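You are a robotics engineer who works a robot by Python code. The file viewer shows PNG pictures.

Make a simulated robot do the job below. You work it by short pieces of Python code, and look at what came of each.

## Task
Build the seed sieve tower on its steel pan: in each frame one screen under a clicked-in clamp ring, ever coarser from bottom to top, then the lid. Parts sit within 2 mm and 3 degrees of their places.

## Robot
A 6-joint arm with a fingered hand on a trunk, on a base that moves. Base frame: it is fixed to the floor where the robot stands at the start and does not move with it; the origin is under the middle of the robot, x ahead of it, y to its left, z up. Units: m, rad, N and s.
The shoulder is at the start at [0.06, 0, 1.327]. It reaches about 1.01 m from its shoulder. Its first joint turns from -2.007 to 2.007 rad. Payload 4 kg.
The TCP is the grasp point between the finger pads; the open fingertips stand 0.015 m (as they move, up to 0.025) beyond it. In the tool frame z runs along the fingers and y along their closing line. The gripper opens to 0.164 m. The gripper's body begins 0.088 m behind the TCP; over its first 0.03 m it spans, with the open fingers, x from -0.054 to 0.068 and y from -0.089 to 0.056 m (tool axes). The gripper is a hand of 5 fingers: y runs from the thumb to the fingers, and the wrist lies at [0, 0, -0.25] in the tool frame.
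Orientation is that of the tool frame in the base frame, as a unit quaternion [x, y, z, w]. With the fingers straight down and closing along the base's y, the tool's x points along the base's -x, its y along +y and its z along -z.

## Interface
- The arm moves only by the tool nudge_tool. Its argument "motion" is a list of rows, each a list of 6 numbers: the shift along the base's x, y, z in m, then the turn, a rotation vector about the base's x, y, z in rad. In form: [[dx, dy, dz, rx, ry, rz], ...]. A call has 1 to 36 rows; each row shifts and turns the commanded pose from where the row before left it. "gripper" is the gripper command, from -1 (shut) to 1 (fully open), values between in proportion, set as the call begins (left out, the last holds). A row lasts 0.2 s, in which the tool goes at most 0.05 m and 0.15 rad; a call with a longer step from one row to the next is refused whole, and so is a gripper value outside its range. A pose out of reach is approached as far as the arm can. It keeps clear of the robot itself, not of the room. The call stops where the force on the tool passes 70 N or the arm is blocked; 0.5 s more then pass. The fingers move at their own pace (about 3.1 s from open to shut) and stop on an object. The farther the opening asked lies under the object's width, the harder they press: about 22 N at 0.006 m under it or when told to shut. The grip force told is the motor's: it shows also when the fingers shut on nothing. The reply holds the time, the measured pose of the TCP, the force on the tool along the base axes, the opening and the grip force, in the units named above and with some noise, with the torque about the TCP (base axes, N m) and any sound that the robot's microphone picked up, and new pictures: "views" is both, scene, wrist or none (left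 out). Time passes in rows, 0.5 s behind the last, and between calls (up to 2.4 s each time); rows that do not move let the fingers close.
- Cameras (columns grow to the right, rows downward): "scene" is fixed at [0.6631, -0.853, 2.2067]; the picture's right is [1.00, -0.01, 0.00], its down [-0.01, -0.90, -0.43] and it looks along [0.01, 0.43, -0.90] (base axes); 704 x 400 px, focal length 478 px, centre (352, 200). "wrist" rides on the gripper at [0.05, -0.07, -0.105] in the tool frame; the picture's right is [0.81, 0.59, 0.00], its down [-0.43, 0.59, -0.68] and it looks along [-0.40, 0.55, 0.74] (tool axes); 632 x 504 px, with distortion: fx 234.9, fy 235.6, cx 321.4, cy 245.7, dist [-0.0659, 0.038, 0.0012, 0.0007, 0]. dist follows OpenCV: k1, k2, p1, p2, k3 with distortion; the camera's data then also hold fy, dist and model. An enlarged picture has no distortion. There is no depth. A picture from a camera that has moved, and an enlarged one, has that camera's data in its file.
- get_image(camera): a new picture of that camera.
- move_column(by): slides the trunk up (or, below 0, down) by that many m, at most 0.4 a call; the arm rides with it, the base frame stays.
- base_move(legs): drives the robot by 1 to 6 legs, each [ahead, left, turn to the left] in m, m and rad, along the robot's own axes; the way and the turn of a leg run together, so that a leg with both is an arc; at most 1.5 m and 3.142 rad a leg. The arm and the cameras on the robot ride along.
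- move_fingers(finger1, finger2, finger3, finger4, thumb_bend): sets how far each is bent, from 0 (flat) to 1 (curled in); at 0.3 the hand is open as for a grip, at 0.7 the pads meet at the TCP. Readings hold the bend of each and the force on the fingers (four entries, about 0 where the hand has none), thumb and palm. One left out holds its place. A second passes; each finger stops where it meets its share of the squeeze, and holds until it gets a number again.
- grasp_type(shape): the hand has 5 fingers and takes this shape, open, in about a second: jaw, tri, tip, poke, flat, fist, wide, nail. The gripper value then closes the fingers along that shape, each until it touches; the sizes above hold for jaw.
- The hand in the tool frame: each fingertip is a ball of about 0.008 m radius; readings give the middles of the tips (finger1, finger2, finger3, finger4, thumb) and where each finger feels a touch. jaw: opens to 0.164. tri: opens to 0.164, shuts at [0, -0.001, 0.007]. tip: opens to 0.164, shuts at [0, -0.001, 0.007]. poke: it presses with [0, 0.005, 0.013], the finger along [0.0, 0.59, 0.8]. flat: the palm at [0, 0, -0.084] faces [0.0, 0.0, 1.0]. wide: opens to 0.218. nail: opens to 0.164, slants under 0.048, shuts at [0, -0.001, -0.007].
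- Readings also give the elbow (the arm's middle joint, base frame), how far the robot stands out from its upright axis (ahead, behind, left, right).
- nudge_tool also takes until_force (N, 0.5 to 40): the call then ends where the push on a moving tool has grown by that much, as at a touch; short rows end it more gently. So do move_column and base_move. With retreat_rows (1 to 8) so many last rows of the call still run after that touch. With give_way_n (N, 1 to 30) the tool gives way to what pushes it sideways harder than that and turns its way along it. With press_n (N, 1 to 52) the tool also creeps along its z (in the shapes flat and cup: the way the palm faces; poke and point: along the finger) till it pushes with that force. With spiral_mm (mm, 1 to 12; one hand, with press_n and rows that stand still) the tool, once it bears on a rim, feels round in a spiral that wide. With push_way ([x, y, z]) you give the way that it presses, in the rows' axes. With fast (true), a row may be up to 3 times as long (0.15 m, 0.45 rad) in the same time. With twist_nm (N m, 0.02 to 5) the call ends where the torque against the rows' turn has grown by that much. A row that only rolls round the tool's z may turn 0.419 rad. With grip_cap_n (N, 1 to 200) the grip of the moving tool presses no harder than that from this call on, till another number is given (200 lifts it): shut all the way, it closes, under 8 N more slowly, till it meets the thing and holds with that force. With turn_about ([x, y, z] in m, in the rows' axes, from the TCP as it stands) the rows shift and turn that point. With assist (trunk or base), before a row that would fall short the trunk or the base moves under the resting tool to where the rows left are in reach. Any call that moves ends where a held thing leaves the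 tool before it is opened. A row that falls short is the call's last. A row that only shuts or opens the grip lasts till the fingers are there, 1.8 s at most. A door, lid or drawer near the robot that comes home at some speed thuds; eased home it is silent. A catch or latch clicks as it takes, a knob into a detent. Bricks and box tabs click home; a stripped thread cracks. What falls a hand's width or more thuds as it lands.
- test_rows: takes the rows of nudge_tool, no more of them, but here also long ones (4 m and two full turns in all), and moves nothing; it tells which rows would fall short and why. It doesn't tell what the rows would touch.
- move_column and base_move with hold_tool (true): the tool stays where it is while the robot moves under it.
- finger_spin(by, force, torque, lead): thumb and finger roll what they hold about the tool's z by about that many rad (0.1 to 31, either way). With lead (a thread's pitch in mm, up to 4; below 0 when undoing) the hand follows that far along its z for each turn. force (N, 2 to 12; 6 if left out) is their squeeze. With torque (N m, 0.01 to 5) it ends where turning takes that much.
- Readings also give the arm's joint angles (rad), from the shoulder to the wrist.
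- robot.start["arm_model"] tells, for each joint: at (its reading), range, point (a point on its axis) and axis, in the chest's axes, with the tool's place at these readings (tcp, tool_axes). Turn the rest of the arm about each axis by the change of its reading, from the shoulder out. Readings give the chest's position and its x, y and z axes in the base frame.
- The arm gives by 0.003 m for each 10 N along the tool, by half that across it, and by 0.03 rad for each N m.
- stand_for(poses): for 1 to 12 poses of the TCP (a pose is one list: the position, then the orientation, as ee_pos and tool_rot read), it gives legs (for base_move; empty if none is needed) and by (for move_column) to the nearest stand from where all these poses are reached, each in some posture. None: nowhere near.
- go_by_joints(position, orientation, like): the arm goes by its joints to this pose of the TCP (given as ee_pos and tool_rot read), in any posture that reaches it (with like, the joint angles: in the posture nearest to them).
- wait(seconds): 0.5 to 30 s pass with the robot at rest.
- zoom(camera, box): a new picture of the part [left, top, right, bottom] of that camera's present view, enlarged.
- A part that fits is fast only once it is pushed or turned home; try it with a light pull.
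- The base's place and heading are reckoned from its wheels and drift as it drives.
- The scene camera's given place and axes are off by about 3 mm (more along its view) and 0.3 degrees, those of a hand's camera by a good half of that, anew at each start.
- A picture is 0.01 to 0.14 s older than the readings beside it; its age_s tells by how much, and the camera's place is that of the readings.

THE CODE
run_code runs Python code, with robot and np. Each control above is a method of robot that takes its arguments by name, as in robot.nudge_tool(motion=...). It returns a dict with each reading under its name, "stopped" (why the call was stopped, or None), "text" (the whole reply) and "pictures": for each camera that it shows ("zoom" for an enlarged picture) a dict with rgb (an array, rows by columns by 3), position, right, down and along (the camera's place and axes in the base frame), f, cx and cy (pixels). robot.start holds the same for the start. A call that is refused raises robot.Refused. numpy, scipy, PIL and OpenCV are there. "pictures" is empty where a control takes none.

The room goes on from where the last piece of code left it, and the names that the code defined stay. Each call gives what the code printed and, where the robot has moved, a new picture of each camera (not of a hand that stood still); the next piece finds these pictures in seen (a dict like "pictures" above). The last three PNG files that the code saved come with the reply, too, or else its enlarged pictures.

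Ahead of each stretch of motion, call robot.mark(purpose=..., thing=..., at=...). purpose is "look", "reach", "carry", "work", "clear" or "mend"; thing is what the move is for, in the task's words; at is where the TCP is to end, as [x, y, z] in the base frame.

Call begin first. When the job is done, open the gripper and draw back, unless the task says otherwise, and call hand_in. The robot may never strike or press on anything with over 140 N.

Request:
begin()

```text
The code runs in /workdir/runs/start0.
t: 0.0
ee_pos: [0.2599, -0.4021, 1.128]
tool_rot: [0.0, 1.0, 0.0, 0.0]
force: [-0.6, 1.3, -0.5]
ft_torque: [-0.01, -0.02, 0.02]
grip_width: 0.1639
grip_force: 0.1
shape: jaw
bend: [0.3, 0.3, 0.3, 0.3, 0.3]
finger forces: [0.1, 0.0, 0.1, 0.0, 0.0, 0.0]
fingertips: [[0.0847, -0.0279, 0.0073], [0.053, 0.073, 0.0071], [-0.0535, 0.0724, 0.0069], [-0.0853, -0.0281, 0.0068], [-0.0007, -0.0901, 0.0077]]
joint angles: [1.107, 0.314, 0.0, 2.084, 0.0, 0.744, -2.677]
elbow: [0.1244, -0.1303, 1.6481]
trunk travel left (down, up): [-0.855, 0.135]
robot x, y, heading: [-0.001, -0.0028, 0.001]
stands out: [0.358, 0.308, 0.308, 0.5]
chest position: [0.0012, -0.0002, 1.3261]
chest axes: [[1.0, 0.0, -0.0004], [0.0, 1.0, 0.0006], [0.0004, -0.0006, 1.0]]
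at 0 s; pictures: scene, wrist
```

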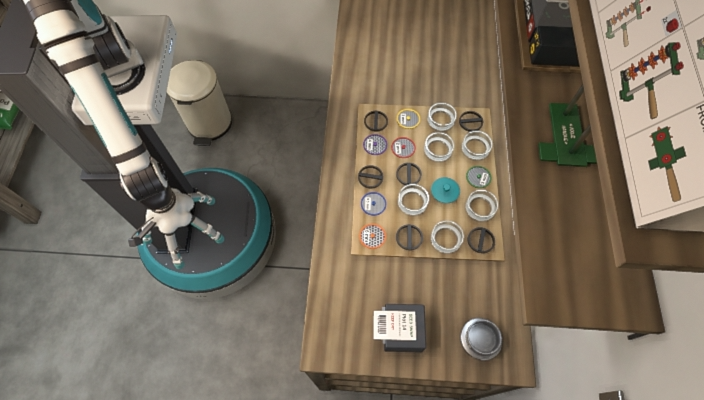

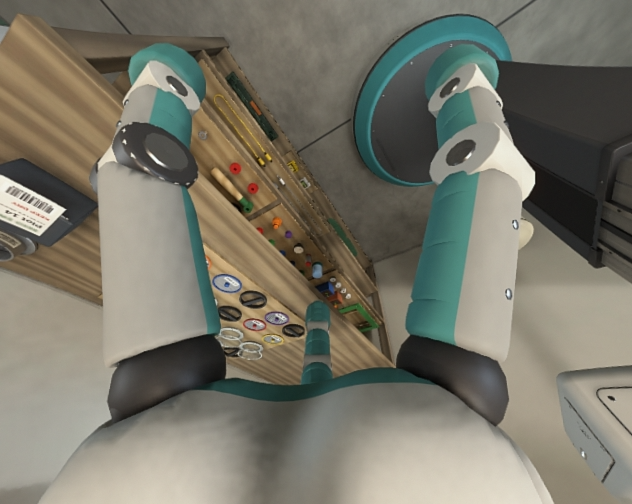

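```python
from PIL import Image
print(robot.start.keys())
print(robot.start['text'])
print(robot.start['arm_model'])
sc=robot.start['pictures']['scene']
print({k:v for k,v in sc.items() if k!='rgb'})
print({k:v for k,v in robot.start['pictures']['wrist'].items() if k!='rgb'})
z=robot.zoom(camera='scene',box=[340,95,516,270])
print({k:v for k,v in z['pictures']['zoom'].items() if k!='rgb'}, z['pictures']['zoom']['rgb'].shape)
z2=robot.zoom(camera='scene',box=[360,280,530,380])
```

```text
dict_keys(['stopped', 'text', 't', 'ee_pos', 'tool_rot', 'force', 'ft_torque', 'grip_width', 'grip_force', 'shape', 'bend', 'finger forces', 'fingertips', 'joint angles', 'elbow', 'trunk travel left (down, up)', 'robot x, y, heading', 'stands out', 'chest position', 'chest axes', 'pictures', 'arm_model'])
t: 0.0
ee_pos: [0.2599, -0.4021, 1.128]
tool_rot: [0.0, 1.0, 0.0, 0.0]
force: [-0.6, 1.3, -0.5]
ft_torque: [-0.01, -0.02, 0.02]
grip_width: 0.1639
grip_force: 0.1
shape: jaw
bend: [0.3, 0.3, 0.3, 0.3, 0.3]
finger forces: [0.1, 0.0, 0.1, 0.0, 0.0, 0.0]
fingertips: [[0.0847, -0.0279, 0.0073], [0.053, 0.073, 0.0071], [-0.0535, 0.0724, 0.0069], [-0.0853, -0.0281, 0.0068], [-0.0007, -0.0901, 0.0077]]
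joint angles: [1.107, 0.314, 0.0, 2.084, 0.0, 0.744, -2.677]
elbow: [0.1244, -0.1303, 1.6481]
trunk travel left (down, up): [-0.855, 0.135]
robot x, y, heading: [-0.001, -0.0028, 0.001]
stands out: [0.358, 0.308, 0.308, 0.5]
chest position: [0.0012, -0.0002, 1.3261]
chest axes: [[1.0, 0.0, -0.0004], [0.0, 1.0, 0.0006], [0.0004, -0.0006, 1.0]]
{'at': [1.10706, 0.31364, 0.0, 2.0841, -0.00017, 0.74386, -2.67768], 'range': [[-1.95477, 1.95477], [-0.31416, 2.70526], [0.0, 0.0], [0.03491, 2.56563], [-2.86234, 2.86234], [-1.41372, 1.41372], [-3.00197, 3.00197]], 'point': [[0.0595, 0.0007, -0.0996], [0.0595, 0.0008, 0.0004], [0.0741, -0.0284, 0.101], [0.1246, -0.1295, 0.324], [0.1767, -0.2336, 0.2552], [0.26, -0.4001, 0.0531], [0.26, -0.4002, -0.0169]], 'axis': [[0.0004, -0.0006, -1.0], [0.8944, 0.4473, 0.0001], [0.0, 0.0, 0.0], [0.8944, 0.4473, 0.0001], [0.3032, -0.606, -0.7354], [0.8943, 0.4475, 0.0], [0.0003, -0.0006, -1.0]], 'slides': [False, False, False, False, False, False, False], 'tcp': [0.2601, -0.4003, -0.1969], 'tool_axes': [[-1.0, 0.0, -0.0003], [0.0, 1.0, -0.0006], [0.0003, -0.0006, -1.0]]}
{'position': array([ 0.6631, -0.853 ,  2.2067]), 'right': array([ 0.9999, -0.0135,  0.    ]), 'down': array([-0.0122, -0.9018, -0.4321]), 'along': array([ 0.0058,  0.432 , -0.9018]), 'f': 477.8, 'cx': 352.0, 'cy': 200.0, 'age_s': 0.051}
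{'position': array([ 0.2116, -0.4701,  1.2325]), 'right': array([-0.8088,  0.588 ,  0.0013]), 'down': array([0.4333, 0.5946, 0.6773]), 'along': array([ 0.3975,  0.5484, -0.7357]), 'f': 234.9, 'cx': 321.4, 'cy': 245.7, 'fy': 235.6, 'dist': array([-0.0659,  0.038 ,  0.0012,  0.0007,  0.    ]), 'model': 'radial', 'age_s': 0.019}
{'position': array([ 0.6631, -0.853 ,  2.2067]), 'right': array([ 0.9999, -0.0135,  0.    ]), 'down': array([-0.0122, -0.9018, -0.4321]), 'along': array([ 0.0058,  0.432 , -0.9018]), 'f': 1092.1, 'cx': 178.3, 'cy': 240.0, 'age_s': 0.051} (400, 704, 3)
at 0 s; pictures: 002_zoom.png, 003_zoom.png
```

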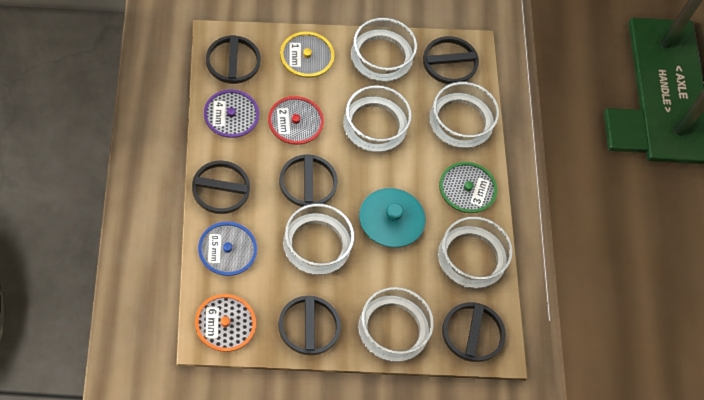

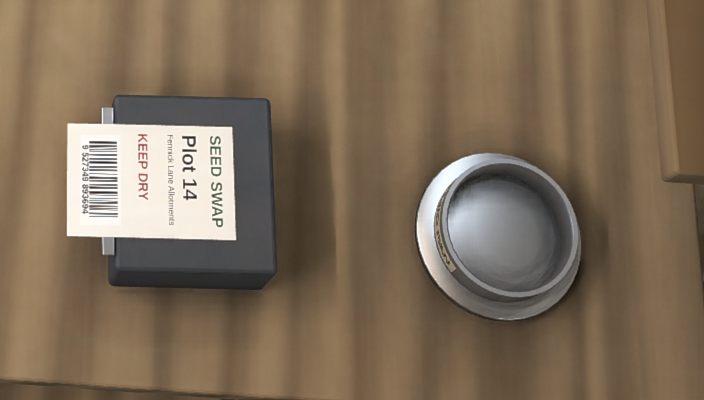

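```python
import os
def Z(box,cam='scene',name=None,scale=2):
    z=robot.zoom(camera=cam,box=box)['pictures']['zoom']
    if name:
        im=Image.fromarray(z['rgb']); im=im.resize((im.width*scale,im.height*scale),Image.LANCZOS); im.save(name)
    return z
za=Z([352,185,469,260],name='a.png')
zb=Z([352,98,469,173],name='b.png')
zc=Z([422,300,539,370],name='c.png')
```

```text
at 0 s; pictures: a.png, b.png, c.png
```

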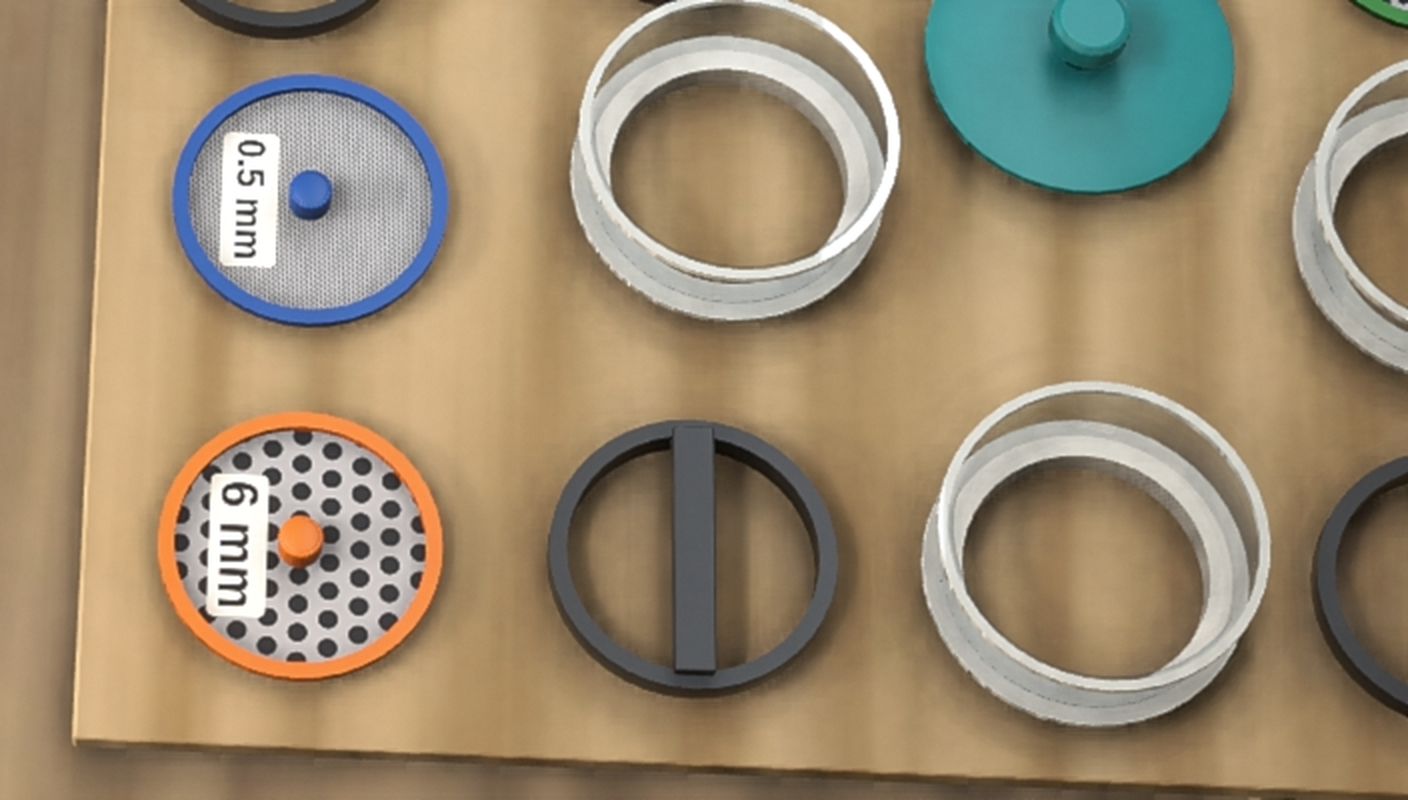

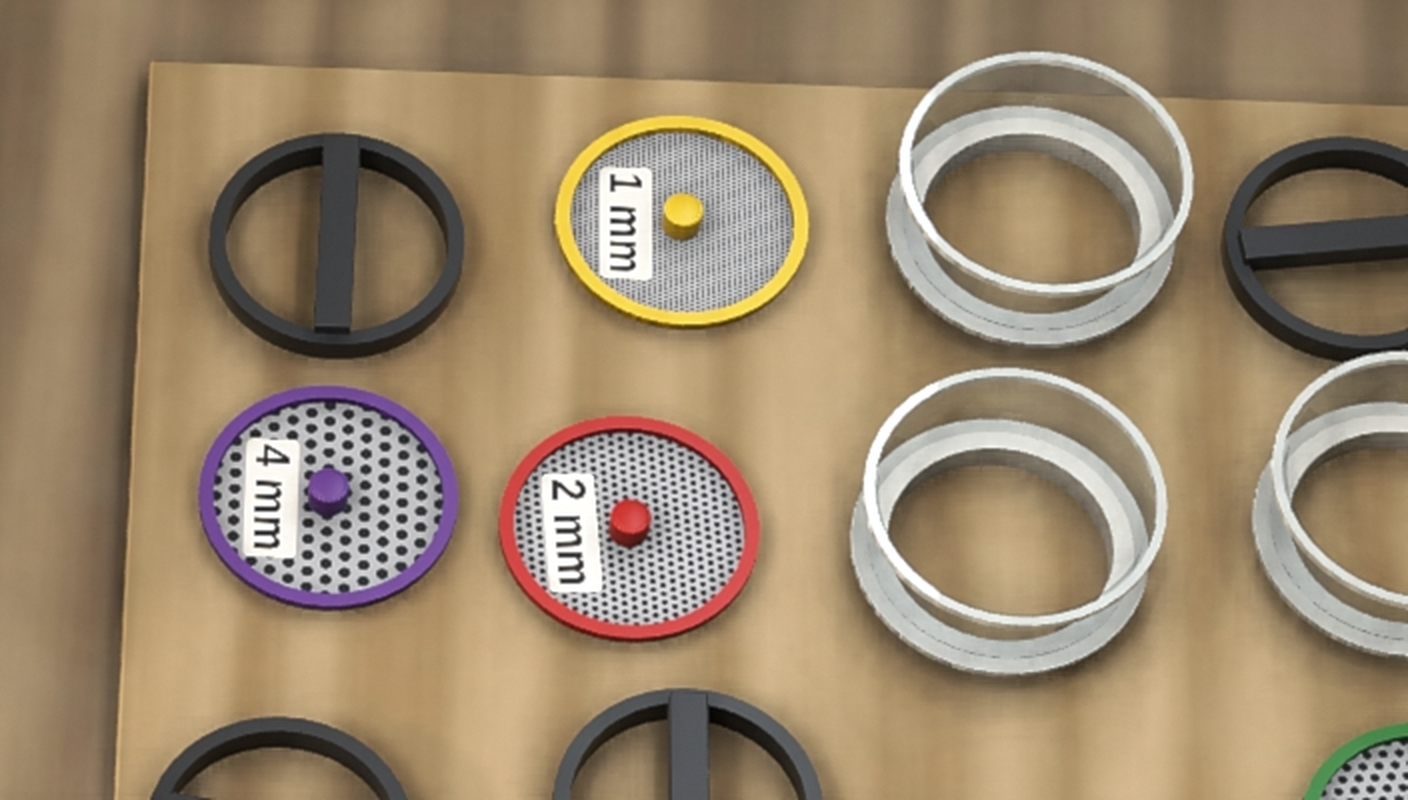

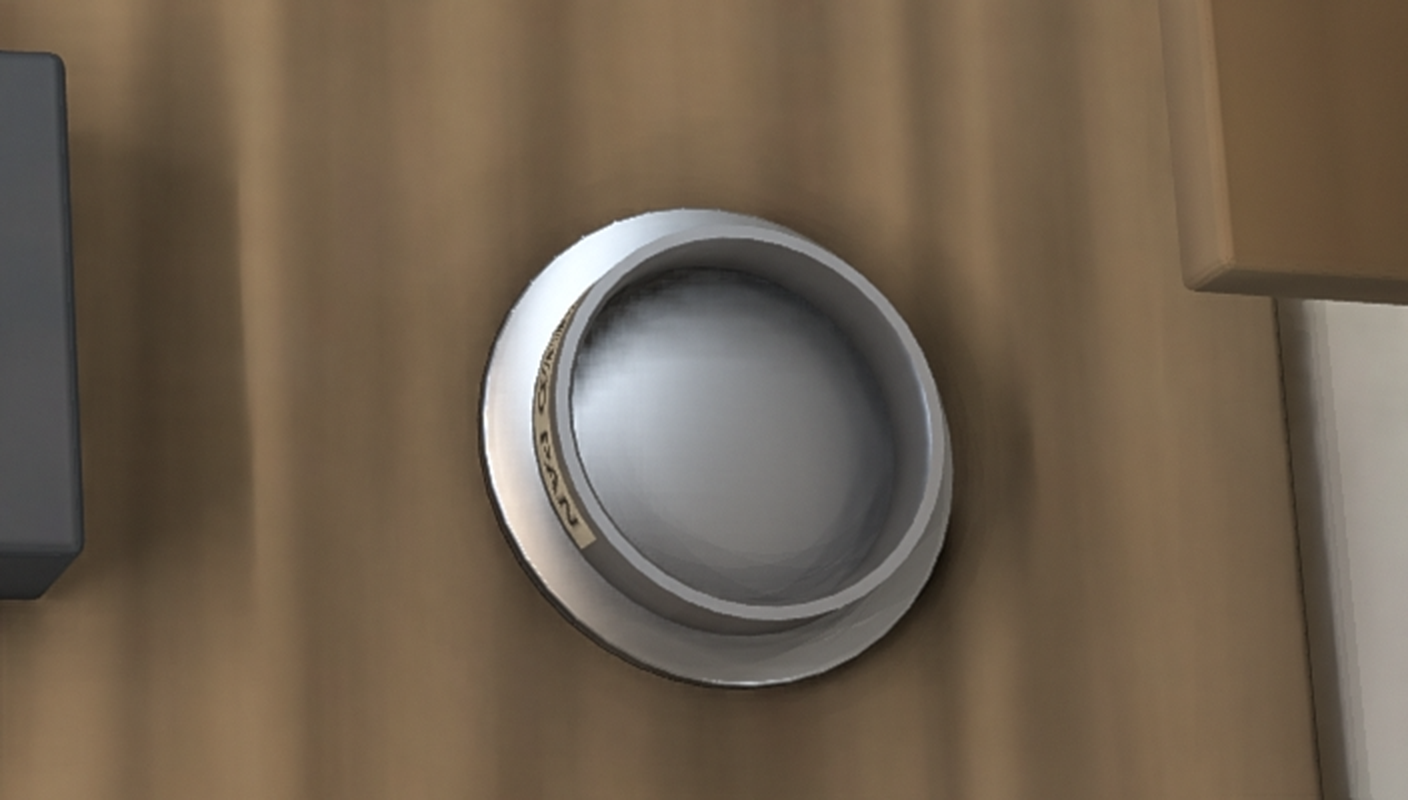

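```python
zw=Z([200,260,320,370],cam='wrist',name='a.png')
print({k:v for k,v in zw.items() if k!='rgb'})
zd=Z([400,160,517,235],name='b.png')
ze=Z([400,98,517,173],name='c.png')
```

```text
{'position': array([ 0.2116, -0.4701,  1.2325]), 'right': array([-0.8088,  0.588 ,  0.0013]), 'down': array([0.4333, 0.5946, 0.6773]), 'along': array([ 0.3975,  0.5484, -0.7357]), 'f': 1051.9, 'cx': 597.9, 'cy': -64.1, 'age_s': 0.019}
at 0 s; pictures: a.png, b.png, c.png
```

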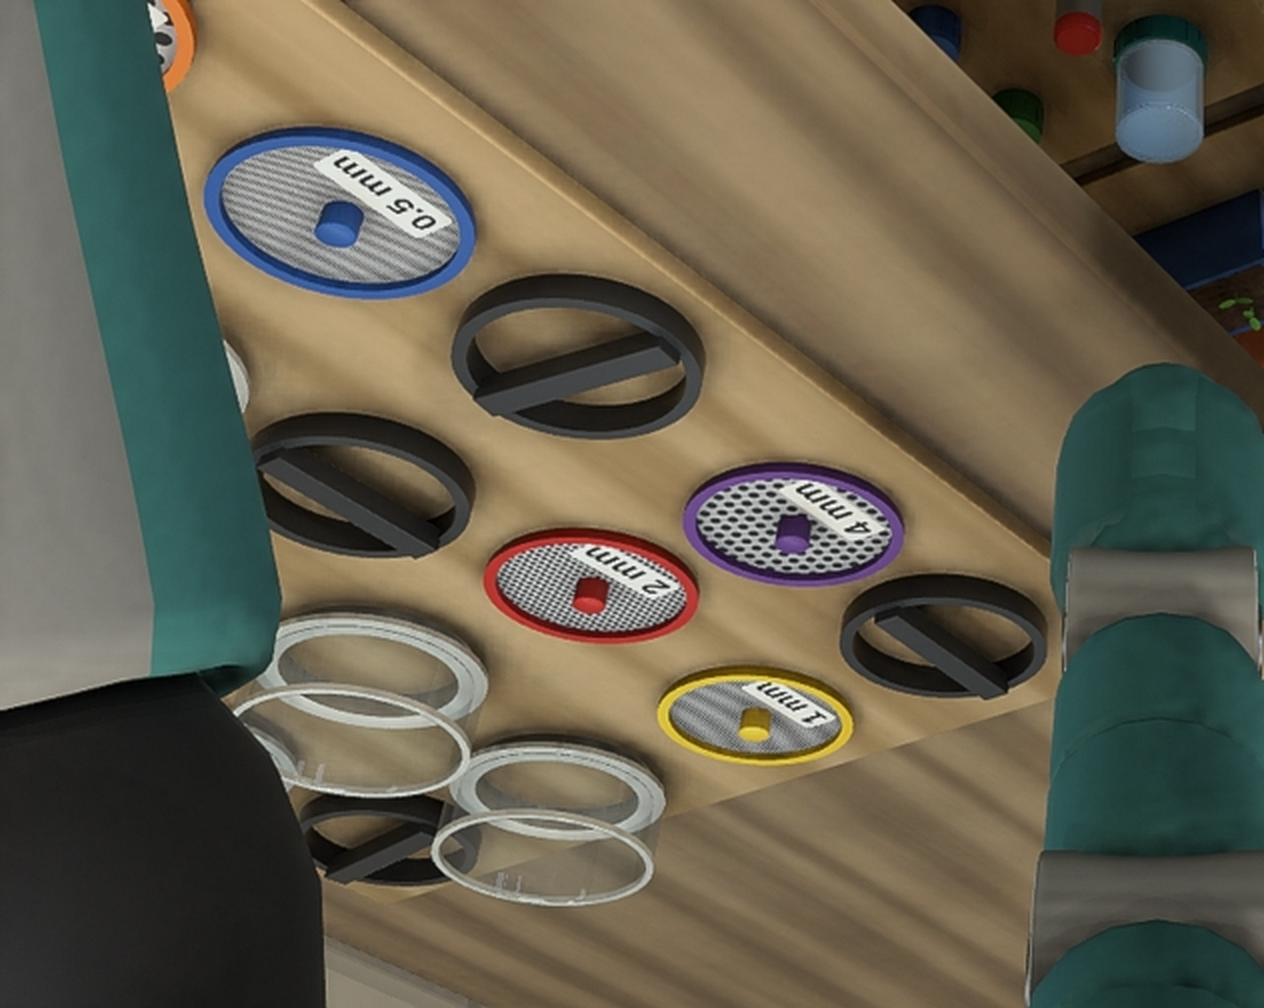

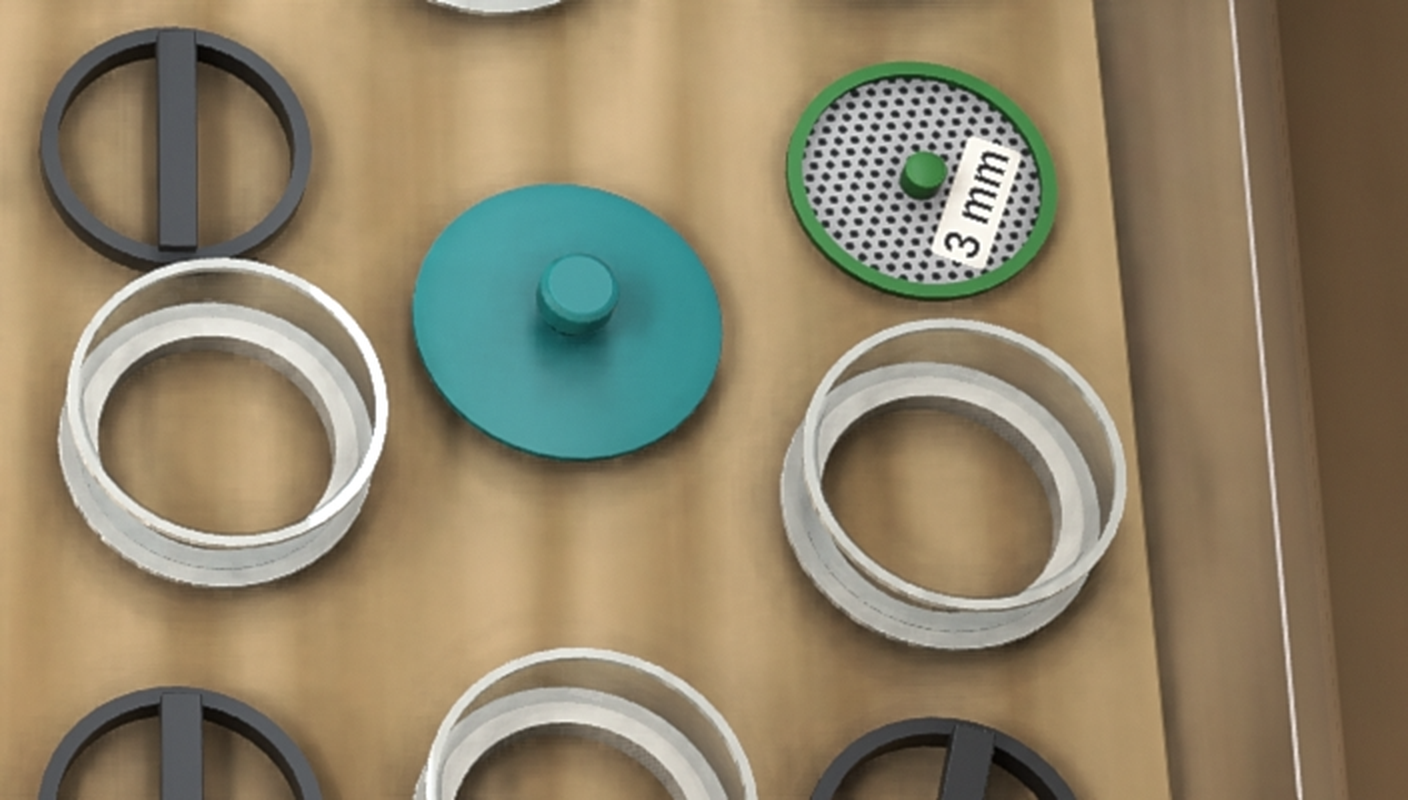

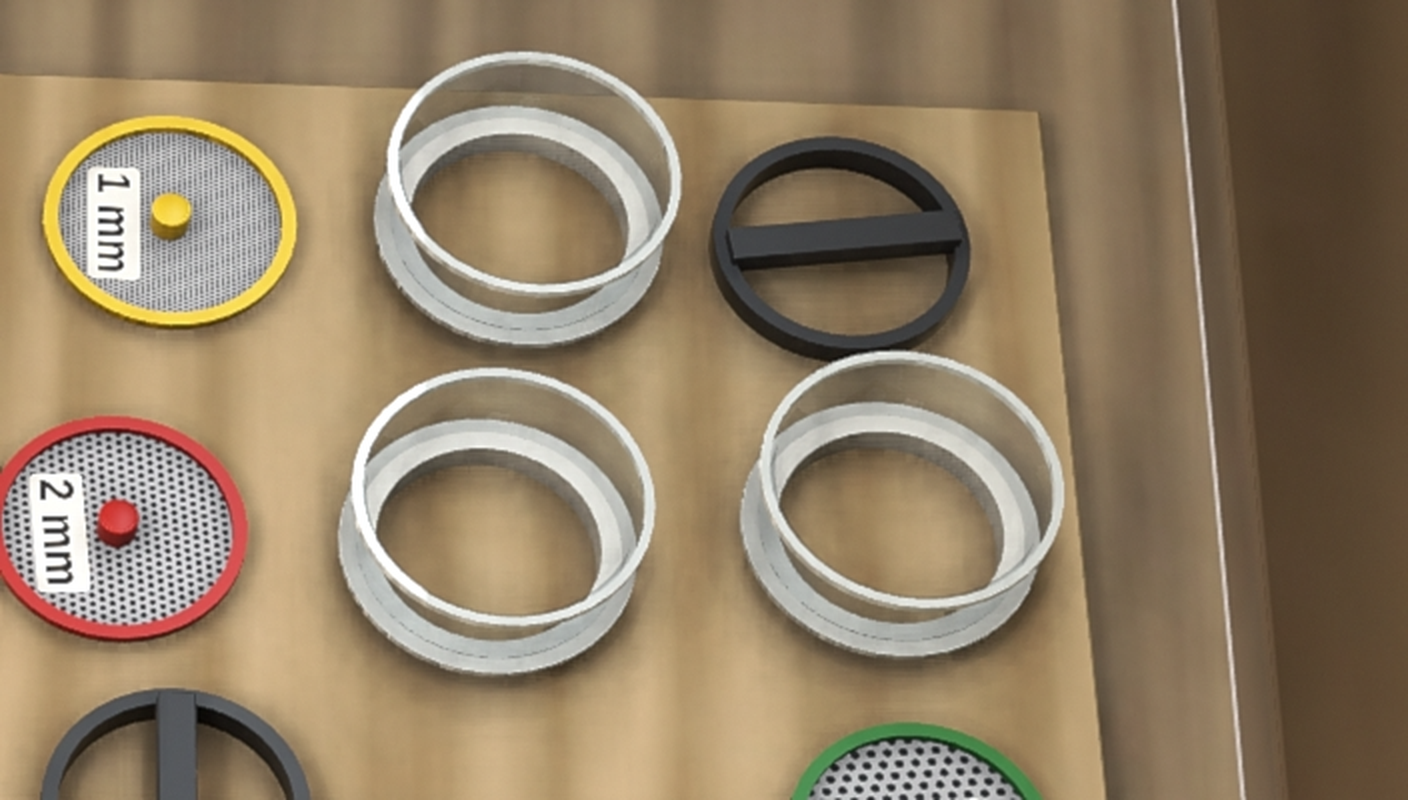

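```python
import cv2
from scipy.spatial.transform import Rotation as Rot
from scipy.optimize import least_squares
np.set_printoptions(precision=4,suppress=True,linewidth=150)
def camR(c):
    R=np.array([c['right'],c['down'],c['along']],float)
    u,s,vt=np.linalg.svd(R); return u@vt
def ray(c,u,v):
    if 'dist' in c and c.get('dist') is not None:
        K=np.array([[c['f'],0,c['cx']],[0,c.get('fy',c['f']),c['cy']],[0,0,1]])
        p=cv2.undistortPointsIter(np.array([[[u,v]]],float),K,np.array(c['dist']),None,None,(3,50,1e-9))[0,0]
        d=np.array([p[0],p[1],1])
    else: d=np.array([(u-c['cx'])/c['f'],(v-c['cy'])/c['f'],1])
    d=camR(c).T@d
    return np.array(c['position'],float),d/np.linalg.norm(d)
def proj(c,P):
    P=np.atleast_2d(P)
    q=(P-np.array(c['position']))@camR(c).T
    x=q[:,0]/q[:,2]; y=q[:,1]/q[:,2]
    if 'dist' in c and c.get('dist') is not None:
        k1,k2,p1,p2,k3=c['dist']; r2=x*x+y*y; k=1+k1*r2+k2*r2*r2+k3*r2**3
        x,y=x*k+2*p1*x*y+p2*(r2+2*x*x), y*k+p1*(r2+2*y*y)+2*p2*x*y
    return np.stack([c['f']*x+c['cx'],c.get('fy',c['f'])*y+c['cy']],1)
def onz(c,u,v,z):
    o,d=ray(c,u,v); return o+d*(z-o[2])/d[2]
def tri(*rs):
    A=np.zeros((3,3));b=np.zeros(3)
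    for o,d in rs:
        M=np.eye(3)-np.outer(d,d);A+=M;b+=M@o
    p=np.linalg.solve(A,b)
    return p,[round(float(np.linalg.norm(np.cross(p-o,d))),4) for o,d in rs]
for n,(c,p),q in [('blue',(za,(311,189)),(338,232)),('purple',(zb,(329,486)),(794,540)),('red',(zb,(630,516)),(590,604)),('yellow',(zb,(683,209)),(754,731))]:
    print(n,tri(ray(c,p[0]/2,p[1]/2),ray(zw,q[0]/2,q[1]/2)))
print({k:v for k,v in za.items() if k!='rgb'})
```

```text
blue (array([ 0.7412, -0.1996,  0.8224]), [0.0007, 0.0007])
purple (array([0.7544, 0.0219, 0.8226]), [0.0001, 0.0001])
red (array([0.8496, 0.0086, 0.8239]), [0.0001, 0.0001])
yellow (array([0.8744, 0.1255, 0.8237]), [0.0009, 0.0009])
{'position': array([ 0.6631, -0.853 ,  2.2067]), 'right': array([ 0.9999, -0.0135,  0.    ]), 'down': array([-0.0122, -0.9018, -0.4321]), 'along': array([ 0.0058,  0.432 , -0.9018]), 'f': 2548.3, 'cx': 40.0, 'cy': 80.0, 'age_s': 0.051}
at 0 s; pictures: none, as the robot has not moved
```

```python
for n,p in [('tbl corner near-left',(302,370)),('tbl left far',(337,0)),('tbl near right',(536,386)),('tbl right far',(493,0)),('pan',(481,340)),('box',(405,328))]:
    print(n,onz(sc,*p,0.80))
for n,p in [('b1',(351,255)),('b2',(504,261)),('b3',(490,108)),('b4',(359,104))]:
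    print(n,onz(sc,*p,0.806))
w0=robot.start['pictures']['wrist']
zt=Z([0,0,400,330],cam='wrist',name='a.png')
zs=Z([420,0,704,400],name='b.png')
zs2=Z([280,330,560,400],name='c.png')
```

```text
tbl corner near-left [ 0.5256 -0.7029  0.8   ]
tbl left far [0.6232 0.7272 0.8   ]
tbl near right [ 1.1707 -0.7534  0.8   ]
tbl right far [1.2601 0.7186 0.8   ]
pan [ 1.0354 -0.6285  0.8   ]
box [ 0.82   -0.5918  0.8   ]
b1 [ 0.6665 -0.3698  0.806 ]
b2 [ 1.1349 -0.3955  0.806 ]
b3 [1.1712 0.1766 0.806 ]
b4 [0.7025 0.2005 0.806 ]
at 0 s; pictures: a.png, b.png, c.png
```

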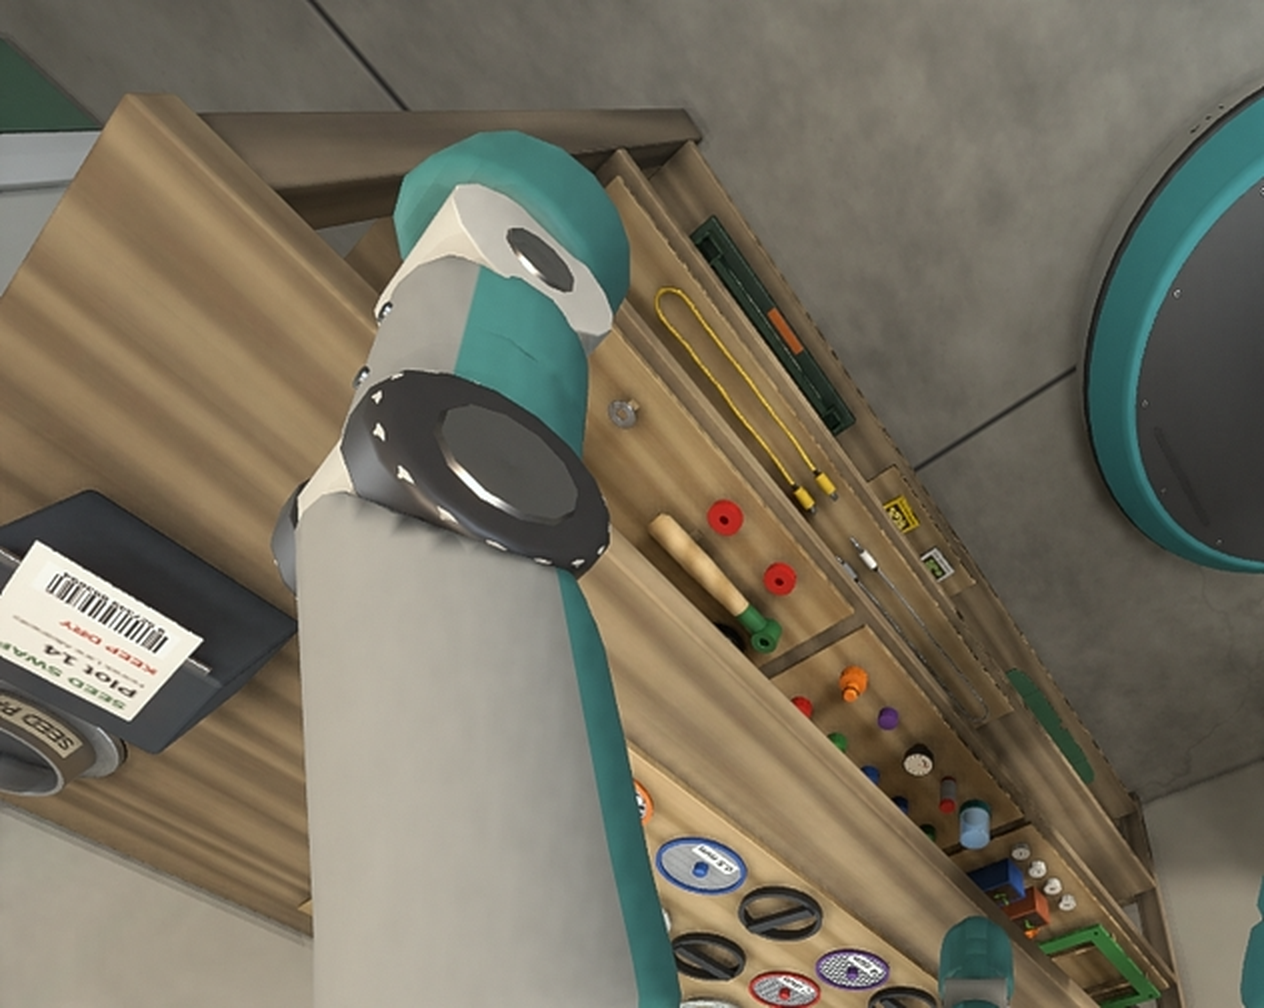

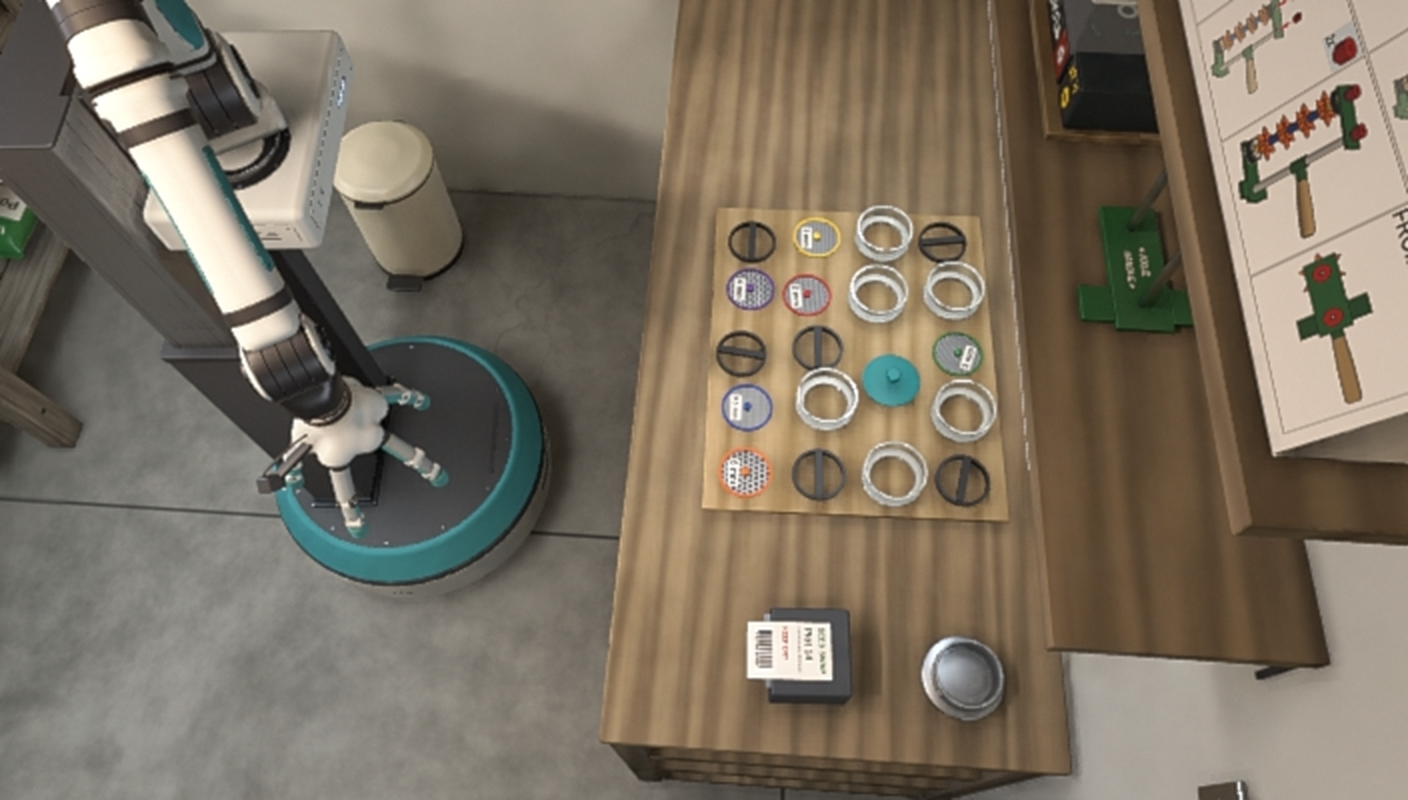

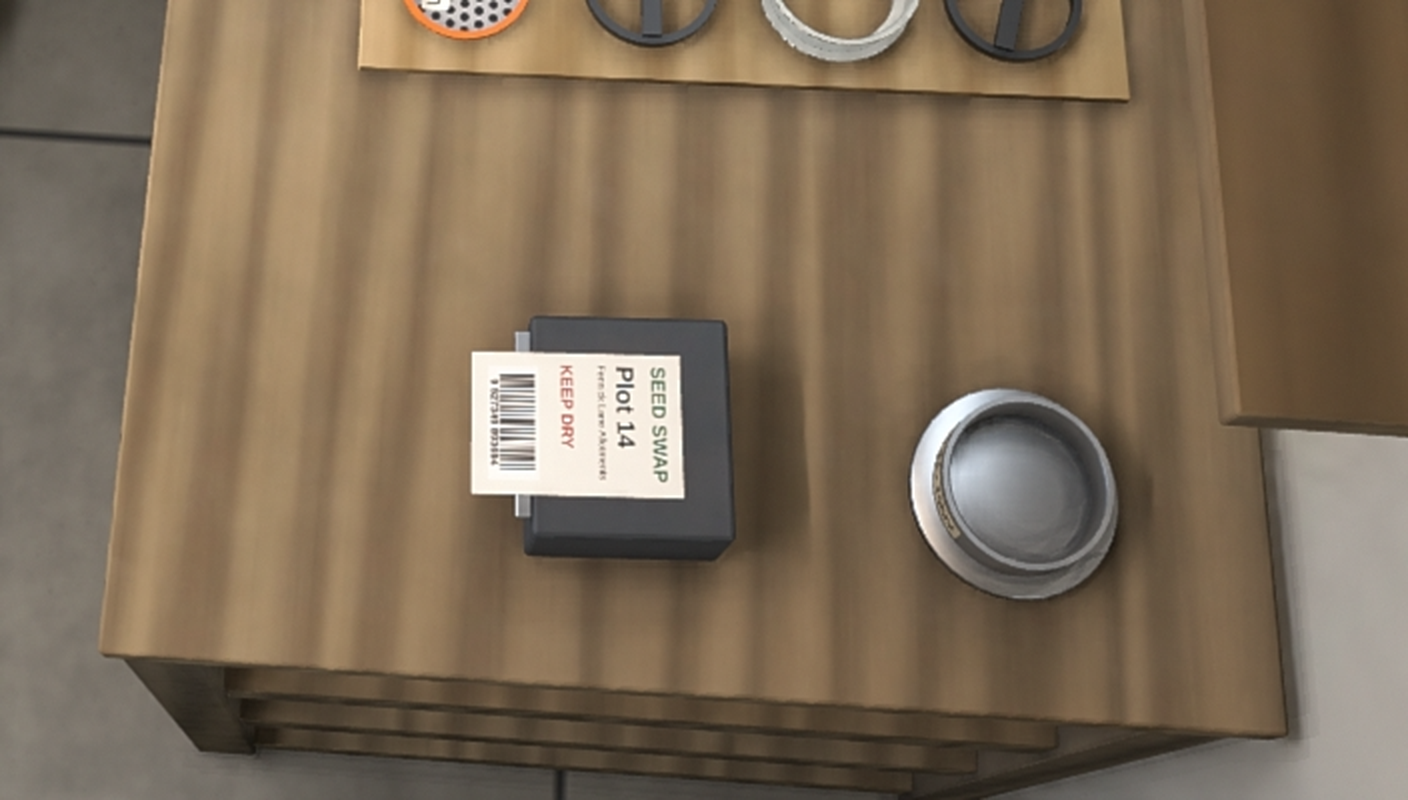

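```python
zs2c=zs2
print('leg foot wrist',onz(zt,702/2,140/2,0),onz(zt,685/2,110/2,0),'far foot',onz(zt,1143/2,803/2,0))
print('leg foot scene',onz(zs2,200/2,750/2,0),onz(zs2,255/2,755/2,0))
print('table corner tri',tri(ray(zt,130/2,96/2),ray(zs2,102/2,652/2)))
print('board corner far tri',tri(ray(zw,398/2,903/2),ray(ze,1038/2,112/2)))
# wall plane: through table back edge + d
n=np.array([np.cos(-0.064),np.sin(-0.064),0])
p0=np.array([1.1707,-0.7534,0.8])
for dd in (0.0,0.02,0.05,0.1):
    o,d=ray(zs,1327/2,663/2); t=((p0+n*dd-o)@n)/(d@n); P=o+t*d
    print(dd,'shelf back corner',P,'front corner',onz(zs,1052/2,648/2,P[2]))
parts={'r1':(376,121),'s1':(408,118.5),'f1':(441,119),'r2':(471,121),'s4':(375,145),'s2':(404,147.5),'f2':(438,149),'f3':(476,148),'r3':(371,177),'r4':(409,174),'lid':(445,190),'s3':(481,177),'s05':(374,203),'f4':(413,201),'f5':(481,207),'s6':(373,236),'r5':(409,237),'f6':(446,238),'r6':(481,240)}
P0={k:onz(sc,*v,0.815) for k,v in parts.items()}
for k,v in P0.items(): print(k,v,round(float((v-np.array([0.5256,-0.7029,0.8]))@n),3))
for k in ['r2','f3','s3','f5','r6']:
    print(k,robot.stand_for(poses=[list(P0[k])+[0,1,0,0]]))
```

```text
leg foot wrist [ 0.5346 -0.6631  0.    ] [ 0.5287 -0.695   0.    ] far foot [0.6583 0.8266 0.    ]
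leg foot scene [ 0.5265 -0.7005  0.    ] [ 0.5736 -0.7051  0.    ]
table corner tri (array([ 0.5219, -0.7023,  0.7963]), [0.0022, 0.0022])
board corner far tri (array([1.1685, 0.1727, 0.8102]), [0.0011, 0.0011])
0.0 shelf back corner [ 1.1731 -0.7166  1.4112] front corner [ 0.9509 -0.7015  1.4112]
0.02 shelf back corner [ 1.1935 -0.7111  1.3794] front corner [ 0.9624 -0.6955  1.3794]
0.05 shelf back corner [ 1.224  -0.7029  1.3317] front corner [ 0.9796 -0.6864  1.3317]
0.1 shelf back corner [ 1.275  -0.6893  1.2521] front corner [ 1.0084 -0.6712  1.2521]
r1 [0.7604 0.1198 0.815 ] 0.182
s1 [0.8733 0.1289 0.815 ] 0.294
f1 [0.9892 0.1252 0.815 ] 0.41
r2 [1.0936 0.1153 0.815 ] 0.514
s4 [0.7535 0.0211 0.815 ] 0.181
s2 [0.852  0.0098 0.815 ] 0.28
f2 [0.9674 0.0022 0.815 ] 0.396
f3 [1.0972 0.0044 0.815 ] 0.525
r3 [ 0.736  -0.1028  0.815 ] 0.172
r4 [ 0.8624 -0.0933  0.815 ] 0.297
lid [ 0.9759 -0.1542  0.815 ] 0.414
s3 [ 1.0996 -0.1078  0.815 ] 0.535
s05 [ 0.7428 -0.198   0.815 ] 0.184
f4 [ 0.8688 -0.1925  0.815 ] 0.31
f5 [ 1.0854 -0.2168  0.815 ] 0.528
s6 [ 0.7359 -0.3116  0.815 ] 0.185
r5 [ 0.8478 -0.3165  0.815 ] 0.297
f6 [ 0.9627 -0.3213  0.815 ] 0.412
r6 [ 1.0707 -0.3294  0.815 ] 0.52
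r2 {'stopped': None, 'text': 'legs: None\nby: None', 'legs': None, 'by': None, 'pictures': {}}
f3 {'stopped': None, 'text': 'legs: None\nby: None', 'legs': None, 'by': None, 'pictures': {}}
s3 {'stopped': None, 'text': 'legs: None\nby: None', 'legs': None, 'by': None, 'pictures': {}}
f5 {'stopped': None, 'text': 'legs: None\nby: None', 'legs': None, 'by': None, 'pictures': {}}
r6 {'stopped': None, 'text': 'legs: None\nby: None', 'legs': None, 'by': None, 'pictures': {}}
at 0 s; pictures: scene, wrist
```

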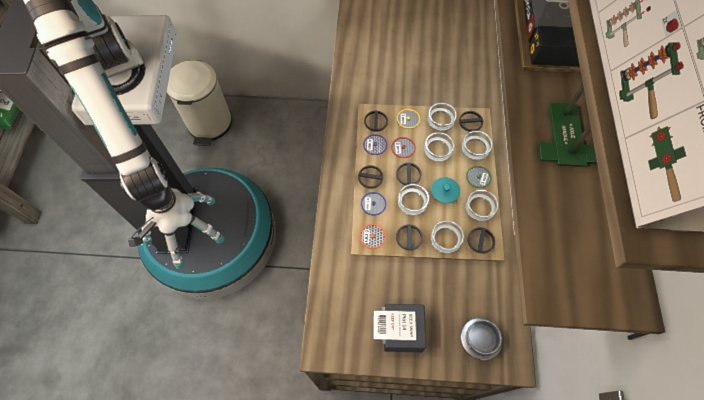

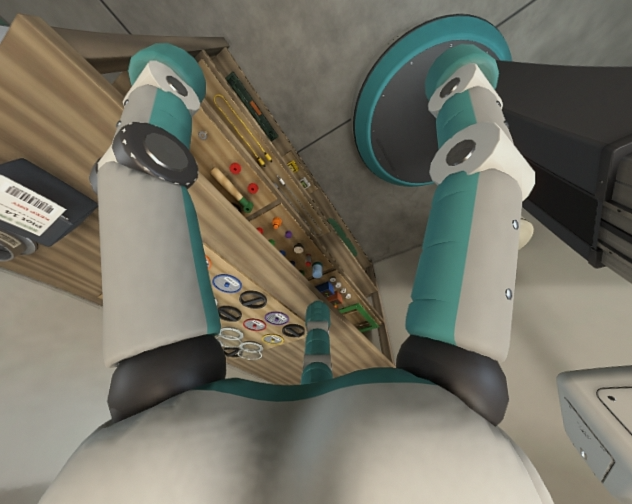

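```python
def Rtool(yaw=0,lean=0,leandir=0):
    # yaw about base z from the start orientation; lean: fingers point toward azimuth leandir
    R=Rot.from_euler('z',yaw)*Rot.from_quat([0,1,0,0])
    ax=np.array([np.sin(leandir),-np.cos(leandir),0])
    return Rot.from_rotvec(ax*lean)*R
print(Rtool(0,0.3,0).apply([0,0,1]))
for x in (0.9,0.95,0.98,1.0,1.02,1.04,1.06):
    r=robot.stand_for(poses=[[x,-0.1,0.82,0,1,0,0]]); print(x,r['legs'],r['by'])
for l in (5,10,15,20,25,30):
    r=robot.stand_for(poses=[list(P0['s3'])+list(Rtool(0,np.radians(l),-0.064).as_quat())]); print('lean',l,r['legs'],r['by'])
for l in (0,5,10,15,20):
    r=robot.stand_for(poses=[[1.035,-0.63,0.86]+list(Rtool(0,np.radians(l),-0.064).as_quat())]); print('pan lean',l,r['legs'],r['by'])
zl=Z([170,20,290,160],cam='wrist',name='a.png')
zh=Z([125,170,242,280],name='b.png')
zl2=Z([290,355,407,400],name='c.png')
```

```text
[ 0.2955  0.     -0.9553]
0.9 [[0.225, -0.075, 0.0]] -0.2
0.95 [[0.225, -0.075, 0.0]] -0.2
0.98 [[0.225, -0.075, 0.0]] -0.2
1.0 [[0.225, -0.075, 0.0]] -0.2
1.02 None None
1.04 None None
1.06 None None
lean 5 None None
lean 10 None None
lean 15 None None
lean 20 None None
lean 25 [[0.225, -0.075, 0.0]] -0.2
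lean 30 [[0.225, -0.075, 0.0]] -0.3
pan lean 0 [[0.6, -1.05, 0.0]] 0.0
pan lean 5 [[0.6, -1.05, 0.0]] 0.0
pan lean 10 [[0.6, -1.05, 0.0]] 0.0
pan lean 15 [[0.6, -1.05, 0.0]] 0.0
pan lean 20 [[0.525, -1.05, 0.0]] 0.0
at 0 s; pictures: scene, wrist, a.png, b.png, c.png
```

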